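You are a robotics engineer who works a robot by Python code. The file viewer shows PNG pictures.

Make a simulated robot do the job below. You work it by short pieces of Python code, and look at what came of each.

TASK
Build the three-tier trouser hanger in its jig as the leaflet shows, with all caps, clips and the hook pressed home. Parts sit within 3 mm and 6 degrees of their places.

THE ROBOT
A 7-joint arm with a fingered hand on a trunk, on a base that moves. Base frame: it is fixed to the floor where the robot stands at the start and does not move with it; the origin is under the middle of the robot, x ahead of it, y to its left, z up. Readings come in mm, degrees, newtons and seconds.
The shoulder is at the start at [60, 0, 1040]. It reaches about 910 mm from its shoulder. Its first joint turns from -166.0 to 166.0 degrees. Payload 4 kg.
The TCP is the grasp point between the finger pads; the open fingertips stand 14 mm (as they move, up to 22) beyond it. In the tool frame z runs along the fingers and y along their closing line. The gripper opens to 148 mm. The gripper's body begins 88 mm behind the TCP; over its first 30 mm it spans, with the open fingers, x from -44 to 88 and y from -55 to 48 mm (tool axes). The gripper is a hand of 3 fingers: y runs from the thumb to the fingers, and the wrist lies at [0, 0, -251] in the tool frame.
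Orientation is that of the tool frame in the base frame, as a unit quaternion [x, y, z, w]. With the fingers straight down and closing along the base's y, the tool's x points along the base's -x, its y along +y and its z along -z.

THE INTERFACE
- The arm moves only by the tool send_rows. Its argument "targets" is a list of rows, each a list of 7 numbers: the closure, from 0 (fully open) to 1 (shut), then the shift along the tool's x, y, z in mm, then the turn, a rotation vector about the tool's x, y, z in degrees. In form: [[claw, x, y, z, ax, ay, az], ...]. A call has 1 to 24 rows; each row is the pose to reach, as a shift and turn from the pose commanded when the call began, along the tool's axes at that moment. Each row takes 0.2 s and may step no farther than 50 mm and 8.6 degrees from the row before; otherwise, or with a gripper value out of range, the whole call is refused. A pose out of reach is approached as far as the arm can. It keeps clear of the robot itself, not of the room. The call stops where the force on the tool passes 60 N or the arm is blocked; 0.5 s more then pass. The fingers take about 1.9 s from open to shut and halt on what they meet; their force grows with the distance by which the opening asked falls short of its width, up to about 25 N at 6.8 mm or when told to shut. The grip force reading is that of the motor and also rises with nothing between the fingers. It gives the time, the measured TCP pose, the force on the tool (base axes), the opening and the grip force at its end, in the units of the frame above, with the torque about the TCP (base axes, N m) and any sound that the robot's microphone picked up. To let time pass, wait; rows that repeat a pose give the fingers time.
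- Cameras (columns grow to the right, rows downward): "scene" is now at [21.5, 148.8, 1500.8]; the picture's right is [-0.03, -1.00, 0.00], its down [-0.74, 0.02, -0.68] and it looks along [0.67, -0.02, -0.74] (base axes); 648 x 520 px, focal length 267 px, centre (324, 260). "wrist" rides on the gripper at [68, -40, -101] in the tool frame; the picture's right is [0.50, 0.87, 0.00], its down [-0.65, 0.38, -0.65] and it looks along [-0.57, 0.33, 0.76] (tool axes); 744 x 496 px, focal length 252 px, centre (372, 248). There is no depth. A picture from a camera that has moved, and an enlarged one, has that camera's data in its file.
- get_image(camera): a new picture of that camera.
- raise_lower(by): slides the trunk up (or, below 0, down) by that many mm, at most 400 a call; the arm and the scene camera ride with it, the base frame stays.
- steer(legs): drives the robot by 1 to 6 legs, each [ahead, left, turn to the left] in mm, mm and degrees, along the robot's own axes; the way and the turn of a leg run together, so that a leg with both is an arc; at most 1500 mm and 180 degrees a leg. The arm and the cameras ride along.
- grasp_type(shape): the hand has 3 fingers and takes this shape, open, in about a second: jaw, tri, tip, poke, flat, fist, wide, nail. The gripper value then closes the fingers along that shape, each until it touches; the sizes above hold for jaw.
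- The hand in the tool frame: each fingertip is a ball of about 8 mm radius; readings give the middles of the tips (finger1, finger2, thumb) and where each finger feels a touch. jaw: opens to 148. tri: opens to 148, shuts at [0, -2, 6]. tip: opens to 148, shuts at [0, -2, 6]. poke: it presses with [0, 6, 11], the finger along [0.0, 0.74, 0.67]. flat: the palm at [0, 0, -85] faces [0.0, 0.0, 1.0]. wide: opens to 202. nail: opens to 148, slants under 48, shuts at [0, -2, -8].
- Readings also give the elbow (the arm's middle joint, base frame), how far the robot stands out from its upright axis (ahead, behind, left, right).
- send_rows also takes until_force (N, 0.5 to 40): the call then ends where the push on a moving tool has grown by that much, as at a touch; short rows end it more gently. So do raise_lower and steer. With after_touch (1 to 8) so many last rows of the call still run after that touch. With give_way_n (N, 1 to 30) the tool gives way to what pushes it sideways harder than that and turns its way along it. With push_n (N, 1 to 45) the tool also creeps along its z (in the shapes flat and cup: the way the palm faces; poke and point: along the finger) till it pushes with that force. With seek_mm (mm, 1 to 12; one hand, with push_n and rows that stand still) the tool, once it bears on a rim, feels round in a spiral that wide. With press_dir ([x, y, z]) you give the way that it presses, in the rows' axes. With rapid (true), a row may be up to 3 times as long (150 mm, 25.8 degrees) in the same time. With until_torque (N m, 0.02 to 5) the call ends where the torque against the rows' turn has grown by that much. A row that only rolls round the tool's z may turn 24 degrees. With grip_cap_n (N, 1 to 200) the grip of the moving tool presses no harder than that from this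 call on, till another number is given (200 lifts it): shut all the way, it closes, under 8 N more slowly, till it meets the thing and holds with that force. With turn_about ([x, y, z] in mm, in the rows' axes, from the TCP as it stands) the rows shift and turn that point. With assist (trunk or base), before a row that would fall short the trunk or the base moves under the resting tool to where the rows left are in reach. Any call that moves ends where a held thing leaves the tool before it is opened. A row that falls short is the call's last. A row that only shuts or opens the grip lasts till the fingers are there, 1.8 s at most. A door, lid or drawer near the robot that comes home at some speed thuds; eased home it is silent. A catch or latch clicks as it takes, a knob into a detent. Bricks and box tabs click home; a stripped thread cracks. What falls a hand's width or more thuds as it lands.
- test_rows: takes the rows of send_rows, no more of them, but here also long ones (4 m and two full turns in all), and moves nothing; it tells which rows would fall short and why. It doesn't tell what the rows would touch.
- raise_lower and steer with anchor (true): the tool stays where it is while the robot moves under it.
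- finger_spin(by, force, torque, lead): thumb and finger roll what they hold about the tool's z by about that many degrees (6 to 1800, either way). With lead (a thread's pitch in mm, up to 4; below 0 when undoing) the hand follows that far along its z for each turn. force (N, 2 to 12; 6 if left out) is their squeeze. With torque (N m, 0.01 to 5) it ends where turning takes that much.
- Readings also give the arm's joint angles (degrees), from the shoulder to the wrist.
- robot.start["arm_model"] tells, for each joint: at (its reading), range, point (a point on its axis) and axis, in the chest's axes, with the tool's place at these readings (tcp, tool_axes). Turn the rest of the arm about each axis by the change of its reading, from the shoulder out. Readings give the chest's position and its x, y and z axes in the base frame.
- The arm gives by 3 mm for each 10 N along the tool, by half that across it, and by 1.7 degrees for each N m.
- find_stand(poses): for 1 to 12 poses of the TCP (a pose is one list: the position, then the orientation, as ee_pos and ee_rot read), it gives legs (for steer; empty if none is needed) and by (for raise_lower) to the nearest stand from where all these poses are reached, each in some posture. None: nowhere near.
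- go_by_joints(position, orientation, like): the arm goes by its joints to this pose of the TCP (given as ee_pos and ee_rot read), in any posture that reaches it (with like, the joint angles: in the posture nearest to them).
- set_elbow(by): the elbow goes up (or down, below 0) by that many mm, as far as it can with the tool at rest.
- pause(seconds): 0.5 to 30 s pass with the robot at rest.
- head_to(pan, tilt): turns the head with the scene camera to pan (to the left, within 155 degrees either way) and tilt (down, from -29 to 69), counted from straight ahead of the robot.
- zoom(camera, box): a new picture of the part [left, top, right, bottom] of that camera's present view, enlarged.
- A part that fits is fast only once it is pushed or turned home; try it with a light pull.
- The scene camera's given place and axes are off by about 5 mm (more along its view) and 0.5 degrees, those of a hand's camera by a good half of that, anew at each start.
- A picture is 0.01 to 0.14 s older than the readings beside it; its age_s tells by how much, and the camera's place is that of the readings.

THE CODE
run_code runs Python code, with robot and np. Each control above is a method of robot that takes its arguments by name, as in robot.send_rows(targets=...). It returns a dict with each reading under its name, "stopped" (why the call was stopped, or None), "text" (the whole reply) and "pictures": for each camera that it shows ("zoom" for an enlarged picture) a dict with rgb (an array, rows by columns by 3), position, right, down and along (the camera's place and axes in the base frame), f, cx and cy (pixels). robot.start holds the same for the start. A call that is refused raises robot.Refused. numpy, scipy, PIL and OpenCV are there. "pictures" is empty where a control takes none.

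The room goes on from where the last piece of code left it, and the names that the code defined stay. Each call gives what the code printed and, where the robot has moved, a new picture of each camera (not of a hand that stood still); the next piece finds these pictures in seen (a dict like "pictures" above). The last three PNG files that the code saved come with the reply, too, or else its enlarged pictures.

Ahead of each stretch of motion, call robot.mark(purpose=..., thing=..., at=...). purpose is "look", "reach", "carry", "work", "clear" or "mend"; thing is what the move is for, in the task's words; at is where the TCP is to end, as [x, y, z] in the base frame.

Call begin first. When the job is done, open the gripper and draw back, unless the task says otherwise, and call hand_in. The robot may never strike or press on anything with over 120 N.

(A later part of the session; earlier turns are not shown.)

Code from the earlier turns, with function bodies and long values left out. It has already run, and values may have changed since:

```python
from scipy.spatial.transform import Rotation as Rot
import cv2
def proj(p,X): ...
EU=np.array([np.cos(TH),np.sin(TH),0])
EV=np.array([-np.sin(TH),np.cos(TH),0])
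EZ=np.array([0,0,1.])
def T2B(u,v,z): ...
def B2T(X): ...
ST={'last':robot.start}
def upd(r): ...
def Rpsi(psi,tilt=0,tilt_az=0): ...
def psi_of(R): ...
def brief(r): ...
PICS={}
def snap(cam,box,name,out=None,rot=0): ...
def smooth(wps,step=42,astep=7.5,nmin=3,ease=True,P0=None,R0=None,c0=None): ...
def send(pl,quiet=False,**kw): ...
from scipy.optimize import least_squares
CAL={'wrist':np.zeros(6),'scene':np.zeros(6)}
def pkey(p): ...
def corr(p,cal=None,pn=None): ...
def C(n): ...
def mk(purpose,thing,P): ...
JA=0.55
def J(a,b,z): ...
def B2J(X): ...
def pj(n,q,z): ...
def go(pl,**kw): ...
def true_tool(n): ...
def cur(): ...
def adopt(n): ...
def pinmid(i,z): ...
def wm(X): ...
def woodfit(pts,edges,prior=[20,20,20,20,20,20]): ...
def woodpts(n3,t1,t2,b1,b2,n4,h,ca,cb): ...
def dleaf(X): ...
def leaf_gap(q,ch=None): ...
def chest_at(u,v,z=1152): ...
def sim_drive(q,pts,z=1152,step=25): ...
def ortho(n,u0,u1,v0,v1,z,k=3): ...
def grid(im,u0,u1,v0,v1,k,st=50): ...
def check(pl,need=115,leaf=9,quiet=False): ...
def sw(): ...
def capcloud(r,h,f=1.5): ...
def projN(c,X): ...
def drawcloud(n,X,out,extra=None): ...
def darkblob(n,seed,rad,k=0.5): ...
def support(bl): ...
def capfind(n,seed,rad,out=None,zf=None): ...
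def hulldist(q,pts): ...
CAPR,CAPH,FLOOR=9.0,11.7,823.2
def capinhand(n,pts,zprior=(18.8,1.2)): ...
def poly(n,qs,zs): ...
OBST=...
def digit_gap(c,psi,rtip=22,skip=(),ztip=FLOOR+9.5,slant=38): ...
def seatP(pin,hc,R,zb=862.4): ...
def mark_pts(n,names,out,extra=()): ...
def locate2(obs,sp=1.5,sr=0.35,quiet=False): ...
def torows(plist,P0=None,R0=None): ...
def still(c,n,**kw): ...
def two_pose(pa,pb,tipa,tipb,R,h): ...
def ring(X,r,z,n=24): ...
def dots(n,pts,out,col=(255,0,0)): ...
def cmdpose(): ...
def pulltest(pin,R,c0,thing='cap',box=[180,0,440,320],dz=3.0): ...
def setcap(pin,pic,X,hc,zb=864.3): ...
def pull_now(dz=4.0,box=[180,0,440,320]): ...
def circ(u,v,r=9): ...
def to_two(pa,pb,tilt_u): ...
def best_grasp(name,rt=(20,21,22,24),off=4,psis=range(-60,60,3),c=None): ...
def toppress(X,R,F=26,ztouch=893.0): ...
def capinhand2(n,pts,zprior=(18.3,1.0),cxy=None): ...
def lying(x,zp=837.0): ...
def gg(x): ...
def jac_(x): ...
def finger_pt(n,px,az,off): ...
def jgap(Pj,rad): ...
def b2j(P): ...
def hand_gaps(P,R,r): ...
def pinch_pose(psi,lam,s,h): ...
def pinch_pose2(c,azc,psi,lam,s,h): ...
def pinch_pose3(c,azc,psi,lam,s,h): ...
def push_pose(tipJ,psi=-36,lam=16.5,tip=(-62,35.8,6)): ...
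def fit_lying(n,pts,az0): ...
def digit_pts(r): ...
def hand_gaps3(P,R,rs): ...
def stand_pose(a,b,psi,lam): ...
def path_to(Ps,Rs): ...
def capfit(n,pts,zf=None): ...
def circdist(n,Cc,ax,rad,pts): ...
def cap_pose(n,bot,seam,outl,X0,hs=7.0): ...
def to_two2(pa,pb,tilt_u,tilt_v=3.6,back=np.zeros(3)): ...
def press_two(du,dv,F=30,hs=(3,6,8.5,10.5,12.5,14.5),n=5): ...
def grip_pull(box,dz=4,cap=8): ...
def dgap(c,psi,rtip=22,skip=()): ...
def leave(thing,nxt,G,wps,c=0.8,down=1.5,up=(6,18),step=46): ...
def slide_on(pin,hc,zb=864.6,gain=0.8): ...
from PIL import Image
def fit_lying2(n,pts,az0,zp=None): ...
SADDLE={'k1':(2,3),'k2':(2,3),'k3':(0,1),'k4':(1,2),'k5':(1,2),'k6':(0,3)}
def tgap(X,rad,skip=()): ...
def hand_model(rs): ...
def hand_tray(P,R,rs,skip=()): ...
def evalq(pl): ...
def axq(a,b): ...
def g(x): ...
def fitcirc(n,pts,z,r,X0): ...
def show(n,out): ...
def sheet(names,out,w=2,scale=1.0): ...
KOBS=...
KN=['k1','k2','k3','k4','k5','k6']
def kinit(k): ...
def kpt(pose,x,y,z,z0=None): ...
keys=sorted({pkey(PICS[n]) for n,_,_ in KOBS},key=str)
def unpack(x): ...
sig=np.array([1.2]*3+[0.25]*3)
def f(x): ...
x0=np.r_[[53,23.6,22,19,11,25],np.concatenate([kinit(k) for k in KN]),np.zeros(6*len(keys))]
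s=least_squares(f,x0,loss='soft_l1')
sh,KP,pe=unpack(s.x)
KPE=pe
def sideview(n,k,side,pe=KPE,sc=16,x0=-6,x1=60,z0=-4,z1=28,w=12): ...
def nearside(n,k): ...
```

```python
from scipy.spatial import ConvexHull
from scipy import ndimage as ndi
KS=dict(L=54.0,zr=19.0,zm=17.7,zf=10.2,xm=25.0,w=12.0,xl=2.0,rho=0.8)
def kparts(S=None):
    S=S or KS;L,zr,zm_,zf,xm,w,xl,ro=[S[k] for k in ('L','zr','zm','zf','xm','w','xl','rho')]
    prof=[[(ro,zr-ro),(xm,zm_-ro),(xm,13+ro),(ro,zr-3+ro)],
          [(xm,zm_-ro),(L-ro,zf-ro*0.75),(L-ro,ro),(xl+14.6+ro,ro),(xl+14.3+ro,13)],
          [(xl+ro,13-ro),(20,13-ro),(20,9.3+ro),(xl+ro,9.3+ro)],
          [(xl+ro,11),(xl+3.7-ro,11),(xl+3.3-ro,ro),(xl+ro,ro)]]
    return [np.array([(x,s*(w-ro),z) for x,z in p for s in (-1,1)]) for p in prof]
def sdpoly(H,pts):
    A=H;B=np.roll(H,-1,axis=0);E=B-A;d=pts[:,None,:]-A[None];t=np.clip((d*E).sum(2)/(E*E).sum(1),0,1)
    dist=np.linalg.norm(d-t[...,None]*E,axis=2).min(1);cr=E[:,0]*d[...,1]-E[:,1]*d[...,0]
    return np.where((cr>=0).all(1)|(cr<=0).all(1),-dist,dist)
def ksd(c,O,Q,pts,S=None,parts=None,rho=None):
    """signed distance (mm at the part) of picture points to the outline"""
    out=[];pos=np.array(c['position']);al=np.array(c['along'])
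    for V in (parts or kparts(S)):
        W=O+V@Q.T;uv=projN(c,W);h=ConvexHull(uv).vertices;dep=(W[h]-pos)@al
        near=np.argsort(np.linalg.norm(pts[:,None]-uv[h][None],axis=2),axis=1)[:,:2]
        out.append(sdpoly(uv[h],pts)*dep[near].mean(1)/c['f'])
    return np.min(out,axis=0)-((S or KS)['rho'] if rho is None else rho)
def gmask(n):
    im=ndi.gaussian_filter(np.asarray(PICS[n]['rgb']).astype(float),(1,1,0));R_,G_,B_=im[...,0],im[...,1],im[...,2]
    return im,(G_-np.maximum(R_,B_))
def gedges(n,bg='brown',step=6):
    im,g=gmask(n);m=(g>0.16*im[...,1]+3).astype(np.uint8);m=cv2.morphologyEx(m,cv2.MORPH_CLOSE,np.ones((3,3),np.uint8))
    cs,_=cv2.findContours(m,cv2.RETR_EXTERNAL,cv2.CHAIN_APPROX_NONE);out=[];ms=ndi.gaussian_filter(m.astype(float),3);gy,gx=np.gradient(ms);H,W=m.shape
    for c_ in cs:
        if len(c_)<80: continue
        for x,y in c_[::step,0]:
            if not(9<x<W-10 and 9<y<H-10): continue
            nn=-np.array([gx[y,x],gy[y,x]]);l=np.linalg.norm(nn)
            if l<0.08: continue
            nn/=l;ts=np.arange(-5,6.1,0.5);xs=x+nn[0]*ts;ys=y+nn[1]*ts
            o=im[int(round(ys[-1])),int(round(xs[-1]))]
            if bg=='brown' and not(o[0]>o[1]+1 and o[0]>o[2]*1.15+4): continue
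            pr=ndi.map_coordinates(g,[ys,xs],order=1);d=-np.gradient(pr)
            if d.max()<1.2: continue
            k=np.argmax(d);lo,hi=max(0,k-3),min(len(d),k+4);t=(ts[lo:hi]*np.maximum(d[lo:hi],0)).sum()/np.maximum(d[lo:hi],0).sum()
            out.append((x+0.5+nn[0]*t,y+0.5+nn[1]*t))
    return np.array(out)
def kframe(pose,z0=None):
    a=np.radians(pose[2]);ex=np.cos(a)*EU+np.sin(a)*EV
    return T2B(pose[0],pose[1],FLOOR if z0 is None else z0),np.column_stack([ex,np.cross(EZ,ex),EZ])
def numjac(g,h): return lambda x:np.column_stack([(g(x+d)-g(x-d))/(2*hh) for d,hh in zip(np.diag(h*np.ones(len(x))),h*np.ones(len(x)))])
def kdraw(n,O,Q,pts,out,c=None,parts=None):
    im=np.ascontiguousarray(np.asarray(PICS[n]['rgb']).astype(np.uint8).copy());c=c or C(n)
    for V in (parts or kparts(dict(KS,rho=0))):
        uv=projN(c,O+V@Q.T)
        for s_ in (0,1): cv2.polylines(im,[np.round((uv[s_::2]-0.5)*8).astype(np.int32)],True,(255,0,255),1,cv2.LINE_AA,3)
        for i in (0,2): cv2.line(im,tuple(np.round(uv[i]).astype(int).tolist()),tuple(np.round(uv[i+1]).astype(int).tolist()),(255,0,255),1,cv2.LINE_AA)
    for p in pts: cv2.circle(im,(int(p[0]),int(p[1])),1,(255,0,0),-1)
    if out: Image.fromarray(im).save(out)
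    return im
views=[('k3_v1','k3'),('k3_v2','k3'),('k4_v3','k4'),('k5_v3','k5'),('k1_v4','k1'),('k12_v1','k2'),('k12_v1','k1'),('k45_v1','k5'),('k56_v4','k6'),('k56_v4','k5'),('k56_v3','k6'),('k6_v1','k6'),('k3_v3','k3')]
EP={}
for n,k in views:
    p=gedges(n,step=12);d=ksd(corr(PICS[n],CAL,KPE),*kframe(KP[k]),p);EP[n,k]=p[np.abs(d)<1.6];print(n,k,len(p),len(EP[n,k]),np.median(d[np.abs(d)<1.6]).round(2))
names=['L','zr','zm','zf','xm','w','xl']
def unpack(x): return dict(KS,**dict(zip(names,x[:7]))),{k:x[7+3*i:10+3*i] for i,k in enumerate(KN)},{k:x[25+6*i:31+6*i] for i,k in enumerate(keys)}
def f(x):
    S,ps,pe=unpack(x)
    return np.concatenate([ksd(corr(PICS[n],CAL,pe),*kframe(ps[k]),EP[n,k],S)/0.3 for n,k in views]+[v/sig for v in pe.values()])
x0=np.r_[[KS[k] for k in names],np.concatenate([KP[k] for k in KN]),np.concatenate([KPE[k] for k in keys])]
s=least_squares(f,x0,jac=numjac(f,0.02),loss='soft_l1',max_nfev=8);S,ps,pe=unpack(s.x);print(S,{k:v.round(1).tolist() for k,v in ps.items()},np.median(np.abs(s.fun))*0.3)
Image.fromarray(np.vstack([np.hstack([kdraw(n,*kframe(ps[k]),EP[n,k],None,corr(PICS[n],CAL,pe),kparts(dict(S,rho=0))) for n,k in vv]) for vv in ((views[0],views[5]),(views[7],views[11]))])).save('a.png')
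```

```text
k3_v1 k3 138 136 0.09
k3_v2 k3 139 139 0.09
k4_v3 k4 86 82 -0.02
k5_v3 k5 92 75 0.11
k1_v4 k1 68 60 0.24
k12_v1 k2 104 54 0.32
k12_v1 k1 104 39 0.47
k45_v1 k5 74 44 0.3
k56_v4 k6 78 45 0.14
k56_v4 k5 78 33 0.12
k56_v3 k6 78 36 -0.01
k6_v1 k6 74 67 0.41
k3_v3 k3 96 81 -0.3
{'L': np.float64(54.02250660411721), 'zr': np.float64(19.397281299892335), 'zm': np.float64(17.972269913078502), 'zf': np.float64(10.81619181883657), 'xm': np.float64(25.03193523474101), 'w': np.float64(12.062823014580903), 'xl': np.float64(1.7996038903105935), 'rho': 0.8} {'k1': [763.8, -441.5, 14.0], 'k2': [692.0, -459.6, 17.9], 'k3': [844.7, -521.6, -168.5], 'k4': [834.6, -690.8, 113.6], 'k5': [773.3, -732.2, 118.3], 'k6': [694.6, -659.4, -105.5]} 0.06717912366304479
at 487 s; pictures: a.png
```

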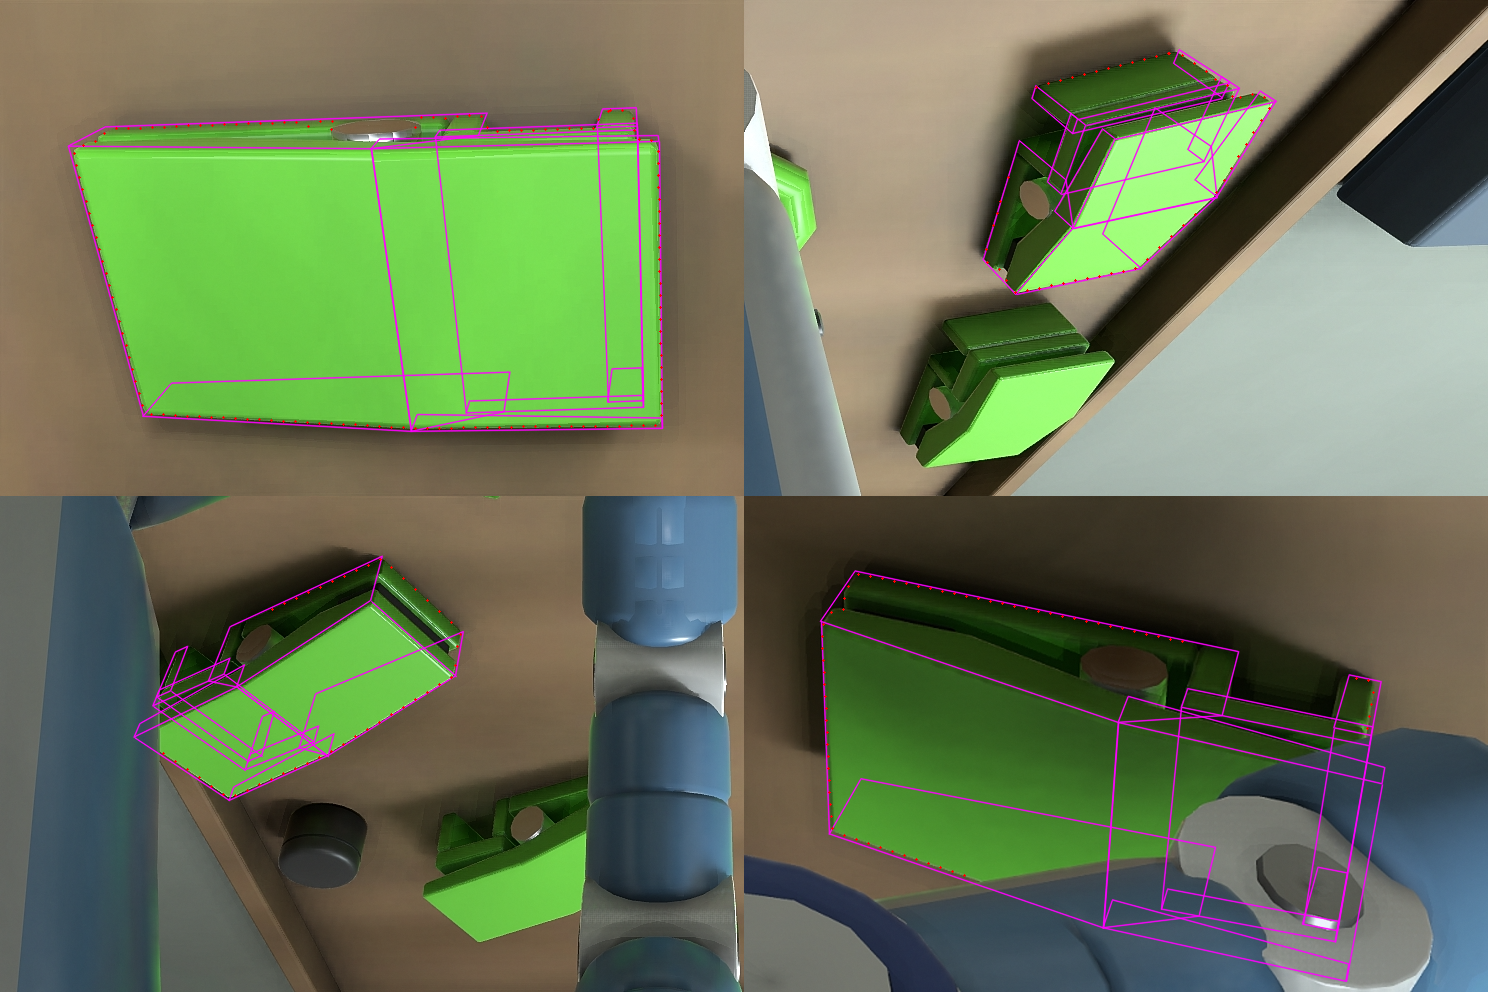

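```python
KS=S;KP=ps;KPE=pe
snap('wrist',[430,100,540,185],'col1','a.png')
show('leaf_n','b.png');show('sY_leaf','c.png')
```

```text
at 487 s; pictures: a.png, b.png, c.png
```

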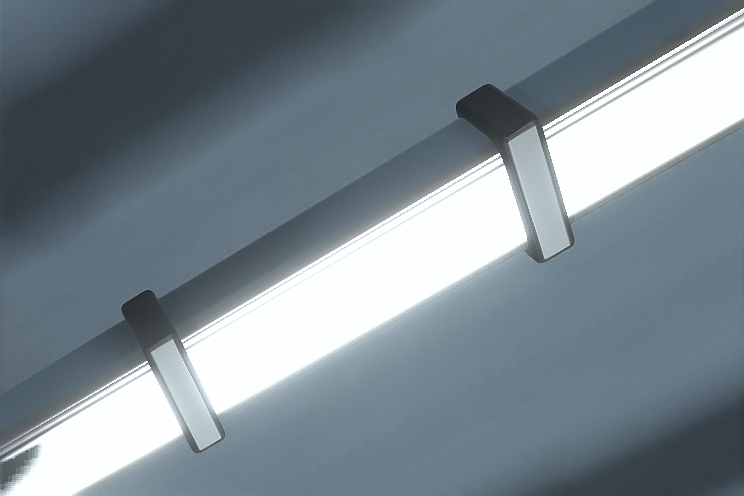

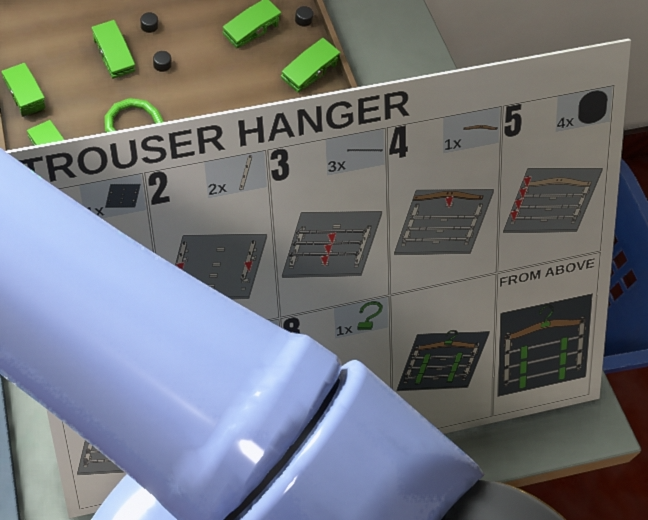

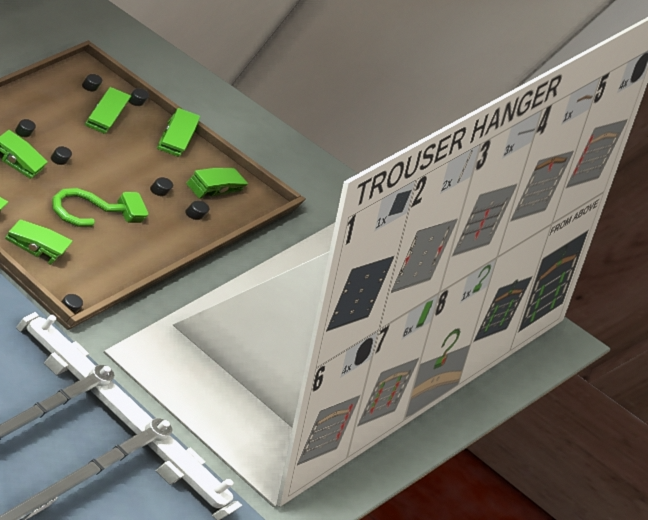

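```python
zc=863.9+2.7
print([pj('col1',q,zc)[:2].round(1).tolist() for q in [(148,352),(174,338),(197,453),(224,439),(505,140),(537,121),(543,263),(574,245)]])
print('rod',[pj('col1',q,862+2.7)[:2].round(1).tolist() for q in [(300,272),(400,213),(300,367),(400,313)]])
snap('scene',[405,295,445,335],'above2','a.png')
show('sB_above','b.png')
```

```text
[[-37.7, -91.1], [-37.6, -88.9], [-27.1, -91.1], [-27.1, -88.8], [-38.1, -62.9], [-38.1, -60.6], [-27.3, -62.8], [-27.4, -60.5]]
rod [[-36.1, -78.5], [-36.2, -70.5], [-28.5, -81.1], [-28.4, -72.9]]
at 487 s; pictures: a.png, b.png
```

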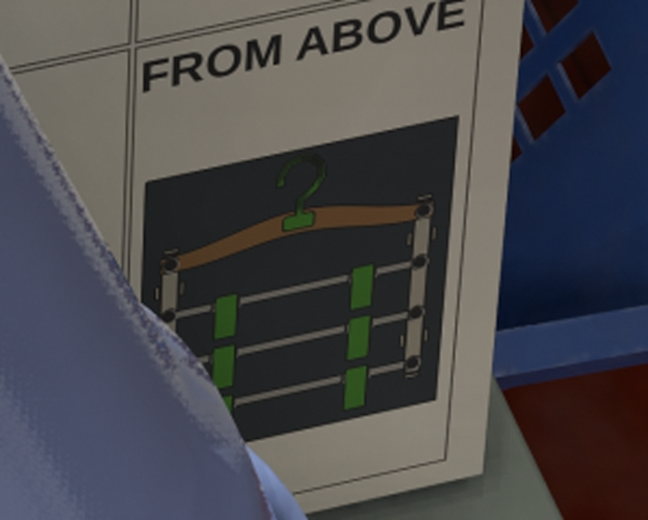

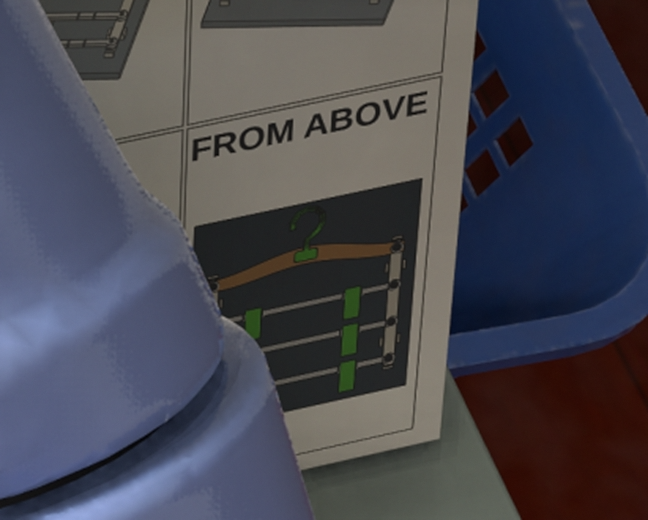

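```python
for k in KN:
    OBST[k]=(np.array([B2T(kpt(KP[k],x,y,0))[:2] for x,y in ((0,-12),(0,12),(54,12),(54,-12))]),843);SADDLE[k]=(0,1)
def tgap(X,rad,skip=()):
    x=B2T(X);best=(1e9,None)
    for k,(pg,zt) in OBST.items():
        if k in skip: continue
        if k in SADDLE:
            A=pg[:2].mean(0);B=pg[2:].mean(0);t=(x[:2]-A)@(B-A)/54;zt=FLOOR+np.interp(t,[0,25,54],[19.4,18,10.8])
        d=-cv2.pointPolygonTest(pg.astype(np.float32),(float(x[0]),float(x[1])),True)
        g=np.hypot(max(d,0),max(0,x[2]-zt))-rad
        if g<best[0]: best=(round(float(g),1),k)
    return best
def kgrip(pose,mode,x=17.5,y=0,z=19.5):
    return kpt(pose,x,y,z),Rpsi(pose[2]+(0 if mode=='T' else 120))
PLAN=[('k2','T'),('k4','T'),('k5','T'),('k1','F'),('k3','F'),('k6','F')];gone=[]
for k,m in PLAN:
    P,R=kgrip(KP[k],m);gone.append(k);print(k,m,B2T(P),round(psi_of(R)),hand_tray(P-EZ*2.7,R,[29.5]*3,gone))
print({k:OBST[k] for k in ('rimL','rimR')})
P,R=cur();G,RG=kgrip(KP['k2'],'T')
wps=[(0.75,T2B(560,-335,922),Rpsi(24)),(0.72,T2B(665,-365,915),Rpsi(20)),(0.7,T2B(705,-440,885),RG),(0.7,G+EZ*26,RG)]
pre=[(0.78,P+EZ*h,R) for h in (-4,4,18)]
check(pre+smooth(wps,step=44,P0=pre[-1][1],R0=R,c0=0.78))
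```

```text
k2 T [ 708.6 -454.2  842.7] 18 {'f1': (2.6, 'rimL'), 'f2': (18.4, 'hook'), 'th': (30.2, 'rimN'), 'palm': (84.8, 'k1')}
k4 T [ 827.6 -674.8  842.7] 114 {'f1': (19.4, 'k5'), 'f2': (53.4, 'rimF'), 'th': (18.4, 'rimR'), 'palm': (87.5, 'k5')}
k5 T [ 765.  -716.8  842.7] 118 {'f1': (14.2, 'rimR'), 'f2': (38.2, 'rimR'), 'th': (-6.3, 'rimR'), 'palm': (90.3, 'k6')}
k1 F [ 780.7 -437.2  842.7] 134 {'f1': (24.9, 'rimL'), 'f2': (-6.3, 'rimL'), 'th': (33.9, 'k3'), 'palm': (93.2, 'plate')}
k3 F [ 827.5 -525.1  842.7] -48 {'f1': (35.1, 'rimF'), 'f2': (54.1, 'hook'), 'th': (45.9, 'hook'), 'palm': (100.9, 'hook')}
k6 F [ 689.9 -676.3  842.7] 14 {'f1': (32.1, 'hookbase'), 'f2': (25.3, 'rimR'), 'th': (12.7, 'rimN'), 'palm': (96.4, 'rimN')}
{'rimL': (array([[ 620. , -403.5],
       [ 920. , -401. ],
       [ 920. , -409. ],
       [ 620. , -411.4]]), 831.5), 'rimR': (array([[ 625. , -739.5],
       [ 924. , -738.7],
       [ 924. , -745. ],
       [ 625. , -746. ]]), 831.5)}
rows 12 leaf gaps [166.  42.  13.  95.  24.] end swivel -12 end q [ -3.  49.  17.  96. -20.  38.  13.] margins [135.  69. 127.  18. 139.  73. 133.] OK
at 487 s; pictures: none, as the robot has not moved
```

```python
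r=leave('cap','clip',G,wps,c=0.78,down=4.0,up=(4,18),step=44)
KB=[250,110,520,290]
def kfit(n,k,gate=(5,2,0.8),out='a.png'):
    p=gedges(n,step=6);x=KP[k].copy();c=C(n)
    for gt in gate:
        d=ksd(c,*kframe(x),p);q=p[np.abs(d)<gt];g=lambda x: ksd(c,*kframe(x),q)/0.25
        x=least_squares(g,x,jac=numjac(g,0.03),loss='soft_l1').x
    print(k,'was',KP[k].round(1),'now',x.round(1),len(q),'res',np.median(np.abs(g(x)))*0.25)
    kdraw(n,*kframe(x),q,out);return x
snap('wrist',KB,'k2a');x=kfit('k2a','k2')
```

```text
rows 12 leaf gaps [166.  42.  13.  95.  24.] end swivel -12 end q [ -3.  49.  17.  96. -20.  38.  13.] margins [135.  69. 127.  18. 139.  73. 133.] OK
rows 9 leaf gaps [166.  58.  23. 101.  34.] end swivel -12 end q [ -3.  49.  16.  96. -20.  38.  13.] margins [139.  69. 127.  22. 143.  73. 137.] OK
t 492.4 stop: None | uvz [ 708.7 -453.8  867.7] psi 18.1 zax [-0.2 -0.3] | F [ 0.1 -0.1 -0.5] Tq [0.01, -0.03, -0.03] w 42.6 g 0.1
   q [-4.0, 48.7, 15.4, 95.7, -19.1, 38.5, 11.8] elbow [ 505.5 -555.1 1352.8] chest [ 173.5 -585.8 1154.5] tips [[26.3, 14.8, 5.6], [-26.1, 15.1, 5.5], [-0.2, -30.3, 6.0]]
   > joints allow a turn about the tool's z of: [220.0, -210.0]
   > stops so far: 1
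   swivel -12 leaf gaps [165.  86. 114. 119. 164.]
k2 was [ 692.  -459.6   17.9] now [ 691.3 -458.8   17.8] 82 res 0.06494585562849814
at 492 s; pictures: scene, wrist, a.png
```

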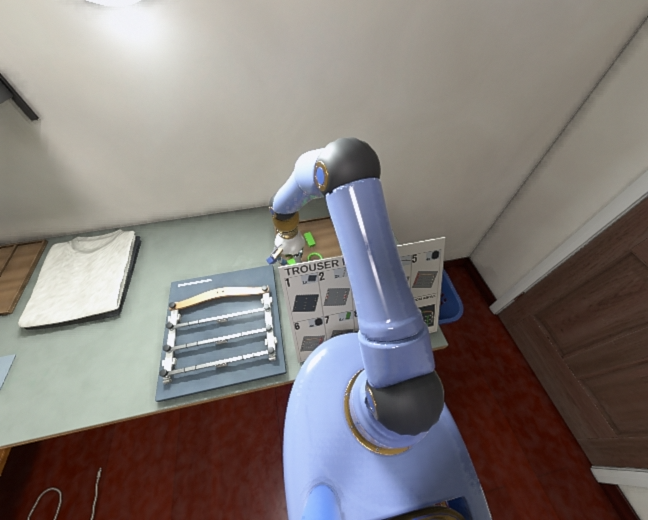

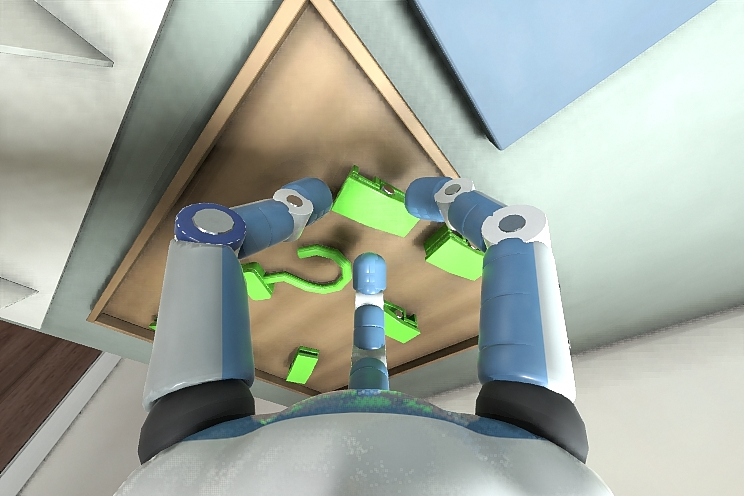

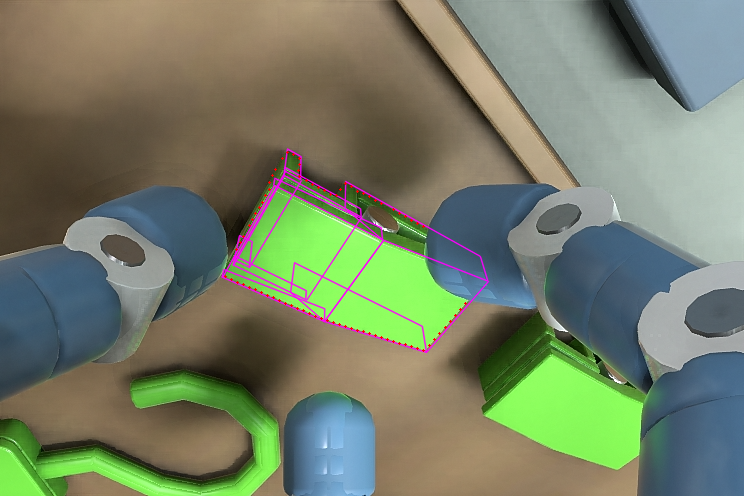

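```python
snap('wrist',[230,225,370,320],'hook_v5')
adopt('k2a');G,RG=kgrip(x,'T');mk('reach','clip',G)
r=send([(0.7,G+EZ*h,RG) for h in (19,11,5,1.5,0)],until_force=3)
if cur()[0][2]<G[2]+2.5:
    r=still(1,2,grip_cap_n=22)
snap('wrist',[290,150,470,300],'k2b','a.png')
```

```text
t 494.0 stop: None | uvz [ 707.  -455.7  843. ] psi 17.6 zax [-0.1  0.1] | F [-0.4 -0.5 -0.8] Tq [0.04, 0.01, 0.0] w 42.6 g 0.2
   q [-4.4, 51.4, 14.4, 95.9, -19.5, 35.2, 12.4] elbow [ 516.2 -551.9 1338. ] chest [ 173.6 -585.7 1154.5] tips [[26.3, 14.8, 5.6], [-26.1, 15.1, 5.5], [-0.2, -30.3, 6.0]]
   > joints allow a turn about the tool's z of: [220.0, -210.0]
   > stops so far: 1
t 495.5 stop: None | uvz [ 707.1 -455.6  842.9] psi 17.6 zax [-0.1  0.1] | F [-0.3  0.5  0.3] Tq [-0.03, -0.02, 0.0] w 25.7 g 21.8
   q [-4.5, 51.4, 14.4, 95.9, -19.5, 35.2, 12.4] elbow [ 516.2 -551.9 1338. ] chest [ 173.6 -585.7 1154.5] tips [[16.0, 8.2, 4.7], [-15.9, 8.9, 5.2], [0.2, -16.3, 2.8]]
   > mean force: [-0.11, -0.11, 0.38]
   > touch: [[12.0, 7.2, 4.2], [-11.6, 7.3, 4.2], [0.2, -12.6, 4.3]]
   > joints allow a turn about the tool's z of: [220.0, -210.0]
   > stops so far: 1
at 496 s; pictures: scene, wrist, a.png
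```

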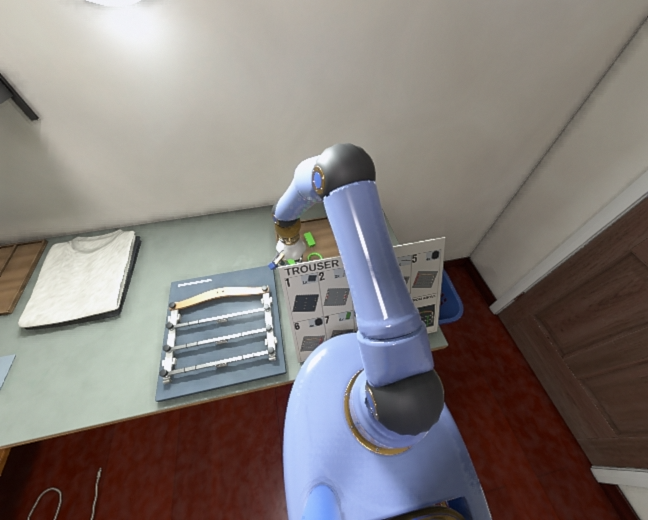

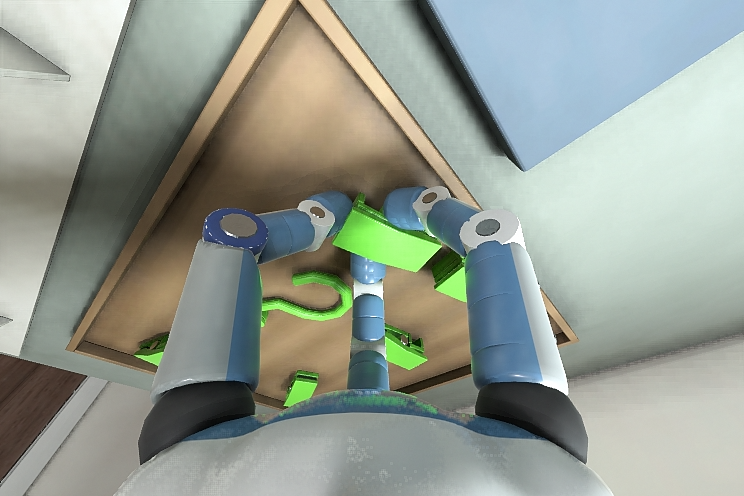

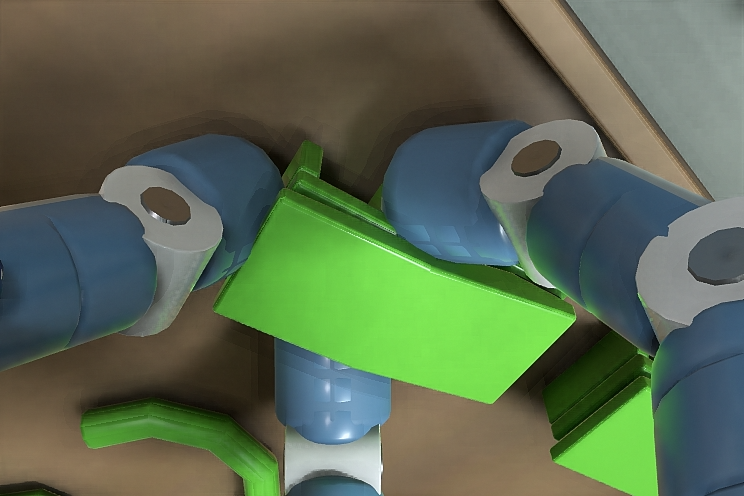

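```python
def krel(mode):
    """clip frame in the tool frame, nominal"""
    R=Rpsi(0 if mode=='T' else 120);O,Q=kframe([0,0,0]);P=kpt([0,0,0],17.5,0,19.5);return R.T@(O-P),R.T@Q
def khand(n,mode,start=None,bg='brown',gate=(4,1.5,0.7,0.5),out='a.png'):
    Pw,Rw=true_tool(n);c=C(n);o0,Q0=start or krel(mode);p=gedges(n,bg,step=5);piv=np.array([18,0,12.])
    def fr(x):
        Q=Q0@Rot.from_rotvec(np.radians(x[3:])).as_matrix();return o0+Q0@(piv+x[:3])-Q@piv,Q
    def w(x): o,Q=fr(x);return Pw+Rw@o,Rw@Q
    x=np.zeros(6)
    for gt in gate:
        q=p[np.abs(ksd(c,*w(x),p))<gt];g=lambda x: np.r_[ksd(c,*w(x),q)/0.3,x/[4,2,1.5,3,3,4]]
        x=least_squares(g,x,jac=numjac(g,0.03),loss='soft_l1').x
    o,Q=fr(x);kdraw(n,*w(x),q,out)
    print('shift,turn',x.round(1),len(q),'res %.2f'%(np.median(np.abs(g(x)[:-6]))*0.3),'tips in clip',[(Q.T@(np.array(t)+[0,0,2.7]-o)).round(1).tolist() for t in ST['last']['fingertips']])
    return o,Q
ROD=[-97.2,-32.1,33.0]
def kseat(i,b): return J(ROD[i]+11,b,862.4-9.3)
mk('carry','clip',J(ROD[0]-6,-75,872.6))
P,R=cur();r=send([(1,P+EZ*h,R) for h in (4,13,26)])
KH=[300,160,460,290]
snap('wrist',KH,'k2c');H=khand('k2c','T')
```

```text
t 496.6 stop: None | uvz [ 707.6 -453.   867.4] psi 17.6 zax [-0.1  0.1] | F [-1.1  0.6  0.3] Tq [-0.0, -0.02, 0.03] w 25.7 g 21.8
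   q [-3.8, 48.2, 15.4, 96.5, -18.5, 37.8, 11.7] elbow [ 503.7 -557.8 1352.4] chest [ 173.7 -585.7 1154.4] tips [[16.3, 8.8, 3.2], [-15.9, 8.9, 5.2], [0.2, -16.3, 2.8]]
   > touch: [[11.4, 6.1, 3.8], [-12.0, 8.3, 4.2], [0.6, -13.7, 3.7]]
   > joints allow a turn about the tool's z of: [220.0, -210.0]
   > stops so far: 1
shift,turn [ 3.2  0.   3.8 -0.  -2.7  0. ] 87 res 0.04 tips in clip [[23.0, 16.3, 9.5], [23.0, -15.9, 7.5], [-2.1, 0.2, 11.1]]
at 497 s; pictures: scene, wrist, a.png
```

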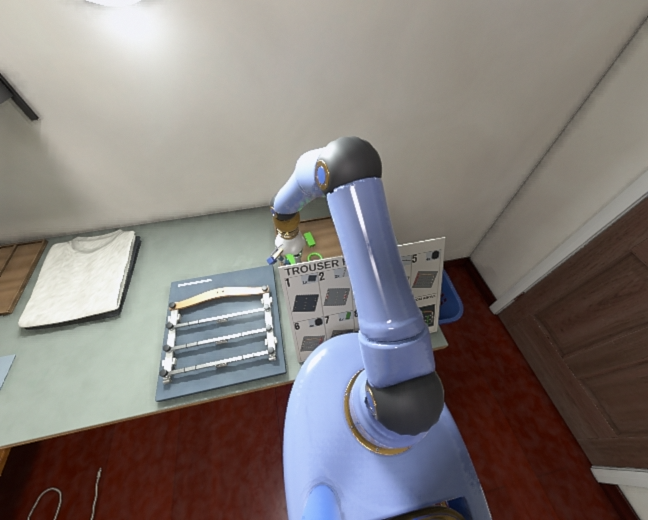

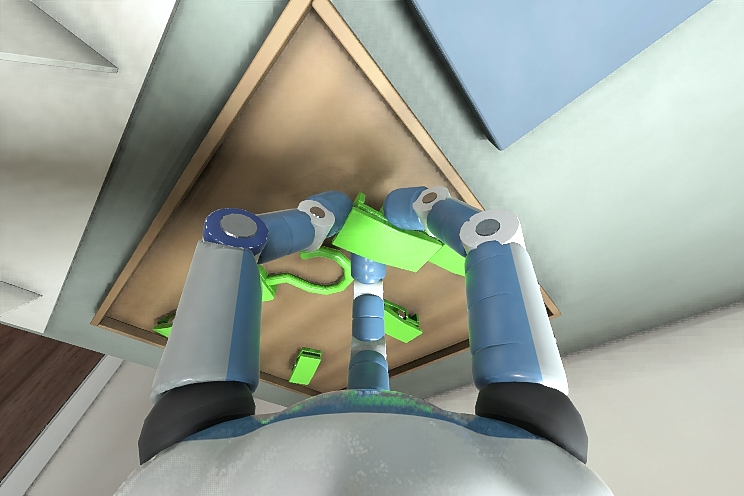

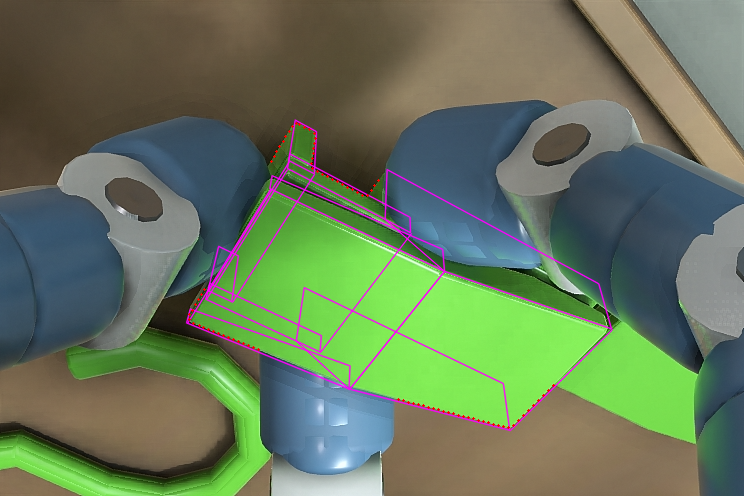

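```python
def kgrip(pose,mode,x=17.0,y=0,z=22.0,lean=5):
    R=Rpsi(pose[2]+(0 if mode=='T' else 120),lean,pose[2]);return kpt(pose,x,y,z-8.5)-R[:,2]*8.5,R
def krel(mode):
    O,Q=kframe([0,0,0]);P,R=kgrip([0,0,0],mode);return R.T@(O-P),R.T@Q
P,R=adopt('k2c');T=T2B(707.5,-458,841.8);mk('mend','clip',T)
r=send([(1,T+EZ*h,R) for h in (16,7,2,0)],until_force=3,quiet=True)
r=still(0.73,2)
snap('wrist',KB,'k2d');P,R=true_tool('k2d');O=P+R@H[0];KP['k2']=np.array([*B2T(O)[:2],17.6]);x=kfit('k2d','k2')
```

```text
t 499.5 stop: None | uvz [ 709.8 -456.8  842.4] psi 17.6 zax [-0.1  0.1] | F [-0.2 -1.2  0.4] Tq [-0.01, 0.01, 0.01] w 38.9 g 0.0
   q [-3.5, 51.7, 15.4, 95.5, -20.7, 35.6, 13.0] elbow [ 518.2 -555.1 1334.9] chest [ 172.9 -585.4 1154.6] tips [[23.7, 14.5, 6.0], [-23.7, 14.1, 6.0], [0.2, -27.8, 5.7]]
   > mean force: [0.04, 0.22, -0.15]
   > joints allow a turn about the tool's z of: [220.0, -210.0]
   > stops so far: 1
k2 was [ 695.5 -461.    17.6] now [ 696.4 -461.    17.7] 91 res 0.039041472974156166
at 500 s; pictures: scene, wrist, a.png
```

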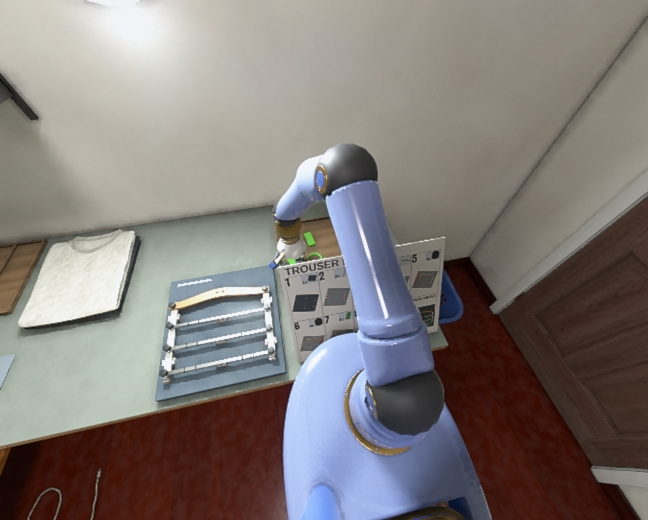

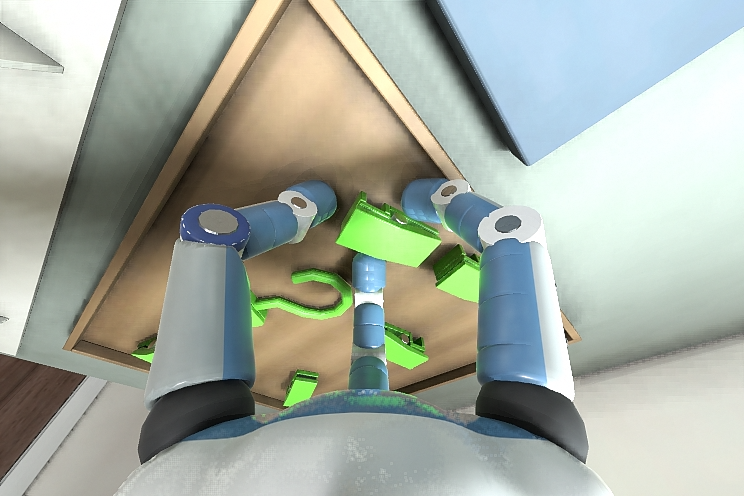

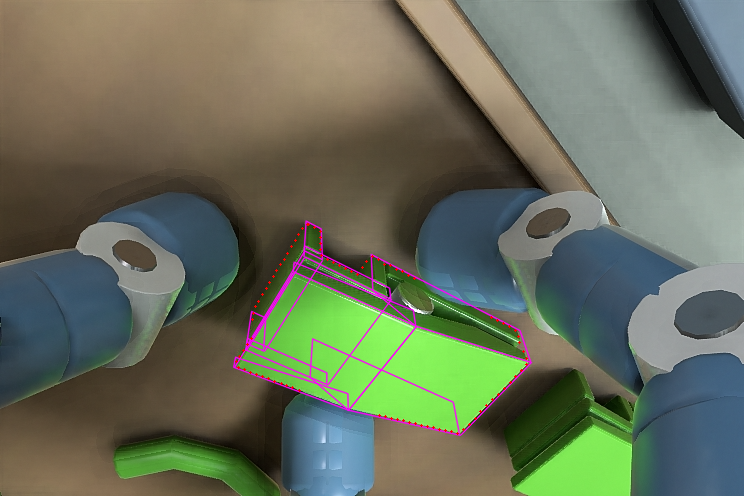

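```python
P,R=adopt('k2d');G,RG=kgrip(x,'T',x=17.5);print(B2T(P),B2T(G))
r=send([(0.73,(P+G)/2+EZ*0.7,Rpsi(17.7,2.5,17.7)),(0.73,G,RG)],quiet=True)
r=still(1,2,grip_cap_n=7)
if r['grasp_force']<4.5: r=upd(robot.pause(seconds=0.6));brief(r)
snap('wrist',KH,'k2e');H=khand('k2e','T')
```

```text
[ 708.6 -456.9  842.1] [ 712.4 -455.9  845.2]
t 501.5 stop: None | uvz [ 712.6 -454.5  845.2] psi 17.7 zax [4.8 1.7] | F [ 0.   0.1 -0.1] Tq [-0.02, 0.03, 0.0] w 26.7 g 7.3
   q [-4.2, 49.3, 13.9, 100.2, -22.0, 28.0, 14.8] elbow [ 511.6 -554.1 1348.7] chest [ 172.9 -585.4 1154.6] tips [[17.7, 9.6, 5.0], [-18.2, 9.9, 5.8], [0.1, -19.3, 5.0]]
   > mean force: [-0.08, 0.01, 0.33]
   > touch: [[12.2, 10.1, 5.7], [-12.0, 10.3, 6.0], [0.1, -15.1, 4.9]]
   > joints allow a turn about the tool's z of: [220.0, -220.0]
   > stops so far: 1
shift,turn [0.8 0.1 1.3 0.5 0.3 0. ] 89 res 0.04 tips in clip [[25.7, 17.6, 13.7], [26.1, -18.3, 13.3], [-3.1, 0.0, 11.2]]
at 502 s; pictures: scene, wrist, a.png
```

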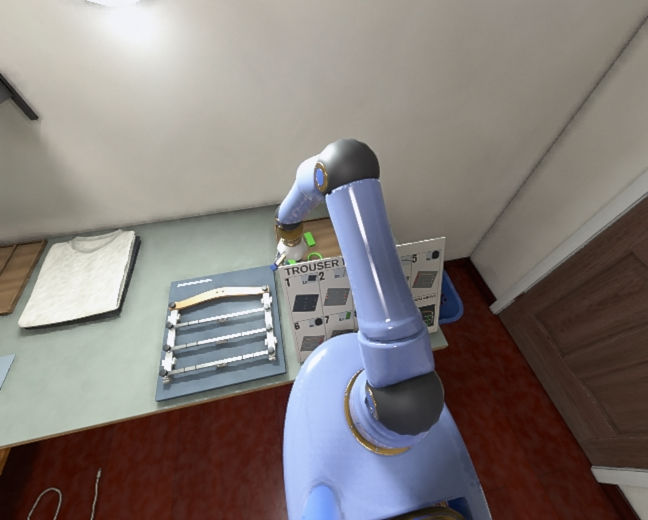

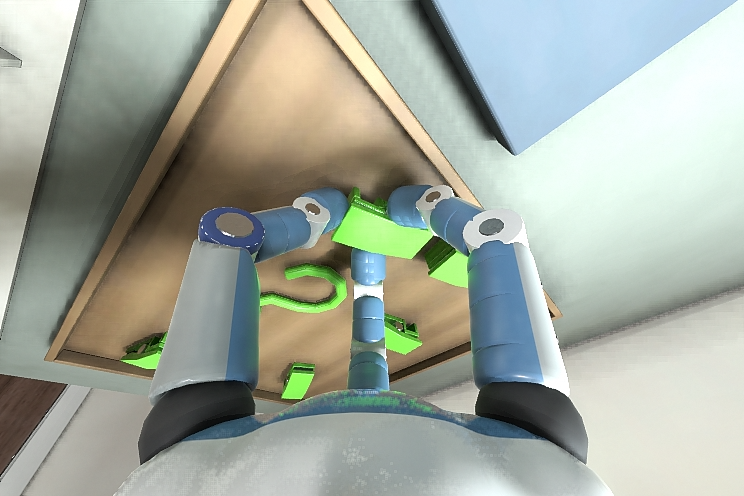

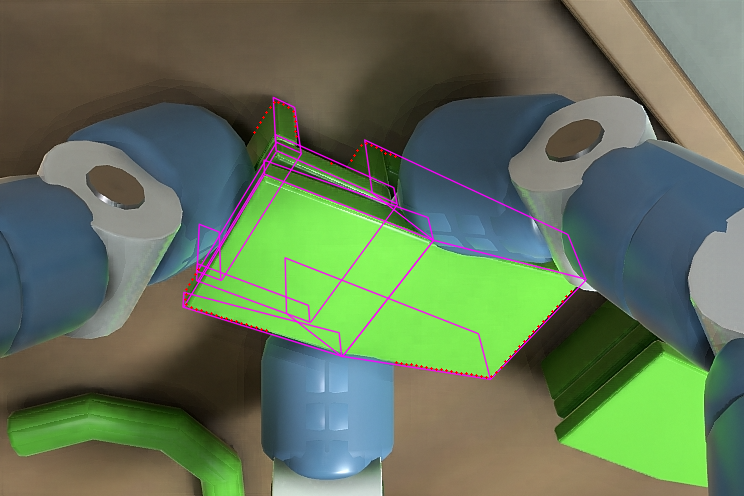

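```python
def kplace(H,a,b,z0,yaw=0,pitch=0):
    az=np.radians(180+JA+yaw);ex=np.cos(az)*EU+np.sin(az)*EV;Qw=np.column_stack([ex,np.cross(EZ,ex),EZ])@Rot.from_rotvec([0,np.radians(pitch),0]).as_matrix()
    Ow=J(a,b,z0)-Qw[:,0]*11;R=Qw@H[1].T;return Ow-R@H[0],R
def turnpath(pts,R0,R1,turn,fr,c):
    """orientations along a path: a turn about the vertical by 'turn' degrees, the small rest blended in"""
    Z=lambda d: Rot.from_rotvec(EZ*np.radians(d)).as_matrix()
    rest=Rot.from_matrix((Z(turn)@R0).T@R1).as_rotvec();cs=c if isinstance(c,(list,tuple)) else [c]*len(pts)
    return [(c_,p,Z(turn*f_)@R0@Rot.from_rotvec(rest*f_).as_matrix()) for p,f_,c_ in zip(pts,fr,cs)]
P,R=cur();D,RD=kplace(H,ROD[0],75,853.1);print(B2T(D),psi_of(RD))
pre=[(1,P+EZ*h,R) for h in (4,14)]
wps=turnpath([T2B(708,-440,890),T2B(660,-335,914),T2B(520,-195,914),D+EZ*19],R,RD,162.8,[0.1,0.38,0.8,1],1)
pl=pre+smooth(wps,step=36,astep=8.2,P0=pre[-1][1],R0=R,c0=1)
mk('carry','clip',D)
r=go(pl)
snap('wrist',[300,130,460,290],'k2f','a.png')
```

```text
[ 422.  -142.8  873.8] -179.41763154216395
rows 24 leaf gaps [149.  67.  78.  51. 143.] end swivel -44 end q [-27.  59.  54.  98. -52.  54. -79.] margins [137.  59.  93.  46. 112.  61.  93.] OK
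t 506.8 stop: None | uvz [ 421.1 -143.7  893.3] psi -179.1 zax [-5.1  0.6] | F [ 0.3 -0.2  0.2] Tq [0.04, 0.03, -0.03] w 27.1 g 7.0
   q [-27.1, 58.5, 53.8, 98.6, -51.4, 53.0, -79.6] elbow [ 483.6 -421.3 1317.7] chest [ 172.7 -585.2 1155.5] tips [[18.3, 11.4, 5.3], [-18.2, 10.8, 5.6], [0.2, -19.3, 4.7]]
   > touch: [[12.1, 12.0, 5.4], [-12.0, 11.2, 6.3], [-0.1, -12.5, 5.0]]
   > joints allow a turn about the tool's z of: [330.0, -100.0]
   > stops so far: 1
   swivel -43 leaf gaps [153. 138. 227. 173. 212.]
at 507 s; pictures: scene, wrist, a.png
```

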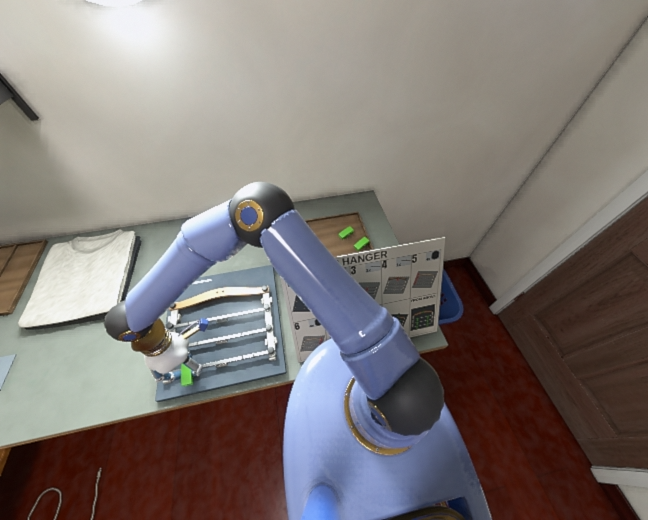

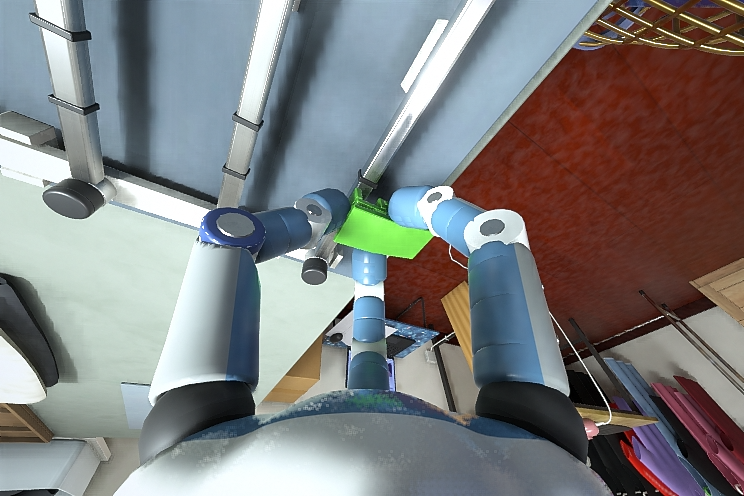

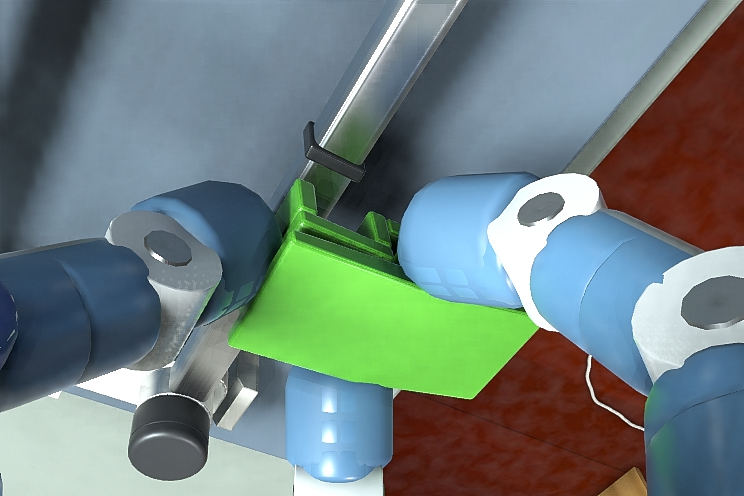

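```python
def notfinger(n,p):
    Pw,Rw=true_tool(n);c=C(n);ok=np.ones(len(p),bool);tips=np.array(PICS[n].get('tips',ST['last']['fingertips']),float)
    for i in (0,2):
        t=tips[i]+[0,0,2.7];e=np.array([t[0],t[1],0]);e/=np.linalg.norm(e)
        for s_ in np.linspace(0,1.6,9):
            X=Pw+Rw@(t+(e*17.5+[0,0,-14.5])*s_);uv=proj(c,X);rad=11*c['f']/((X-np.array(c['position']))@np.array(c['along']))
            ok&=np.linalg.norm(p-uv,axis=1)>rad*1.05
    return ok
def khand(n,mode,start=None,bg='any',gate=(3,1.5,0.7,0.5),out='a.png',prior=(3,2,1.5,3,3,4)):
    Pw,Rw=true_tool(n);c=C(n);o0,Q0=start or krel(mode);p=gedges(n,bg,step=5);p=p[notfinger(n,p)];piv=np.array([18,0,12.])
    def fr(x):
        Q=Q0@Rot.from_rotvec(np.radians(x[3:])).as_matrix();return o0+Q0@(piv+x[:3])-Q@piv,Q
    def w(x): o,Q=fr(x);return Pw+Rw@o,Rw@Q
    x=np.zeros(6)
    for gt in gate:
        q=p[np.abs(ksd(c,*w(x),p))<gt];g=lambda x: np.r_[ksd(c,*w(x),q)/0.3,x/np.array(prior)]
        x=least_squares(g,x,jac=numjac(g,0.03),loss='soft_l1').x
    o,Q=fr(x);kdraw(n,*w(x),q,out)
    print('shift,turn',x.round(1),len(q),'res %.2f'%(np.median(np.abs(g(x)[:-6]))*0.3),'tips in clip',[(Q.T@(np.array(t)+[0,0,2.7]-o)).round(1).tolist() for t in ST['last']['fingertips']])
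    return o,Q
def kwhere(n,H):
    Pw,Rw=true_tool(n);O=Pw+Rw@H[0];Q=Rw@H[1];S_=O+Q[:,0]*11;ex=B2T(Q[:,0]*1000)
    print('saddle',B2J(S_),'yaw %.1f'%((np.degrees(np.arctan2(ex[1],ex[0]))-JA)%360-180),'jaw down %.1f roll %.1f'%(-np.degrees(np.arcsin(Q[2,0])),np.degrees(np.arcsin(Q[2,1]))));return np.array(b2j(S_))
H=khand('k2f','T',H);kwhere('k2f',H)
snap('wrist',[340,160,400,200],'k2g','b.png')
```

```text
shift,turn [ 1.1  0.1  0.1 -0.4  1.1 -0. ] 90 res 0.04 tips in clip [[26.3, 18.2, 13.7], [25.8, -18.3, 13.5], [-4.2, 0.1, 11.0]]
saddle [-99.4  72.1 872.6] yaw 0.3 jaw down 1.3 roll -0.6
at 507 s; pictures: a.png, b.png
```

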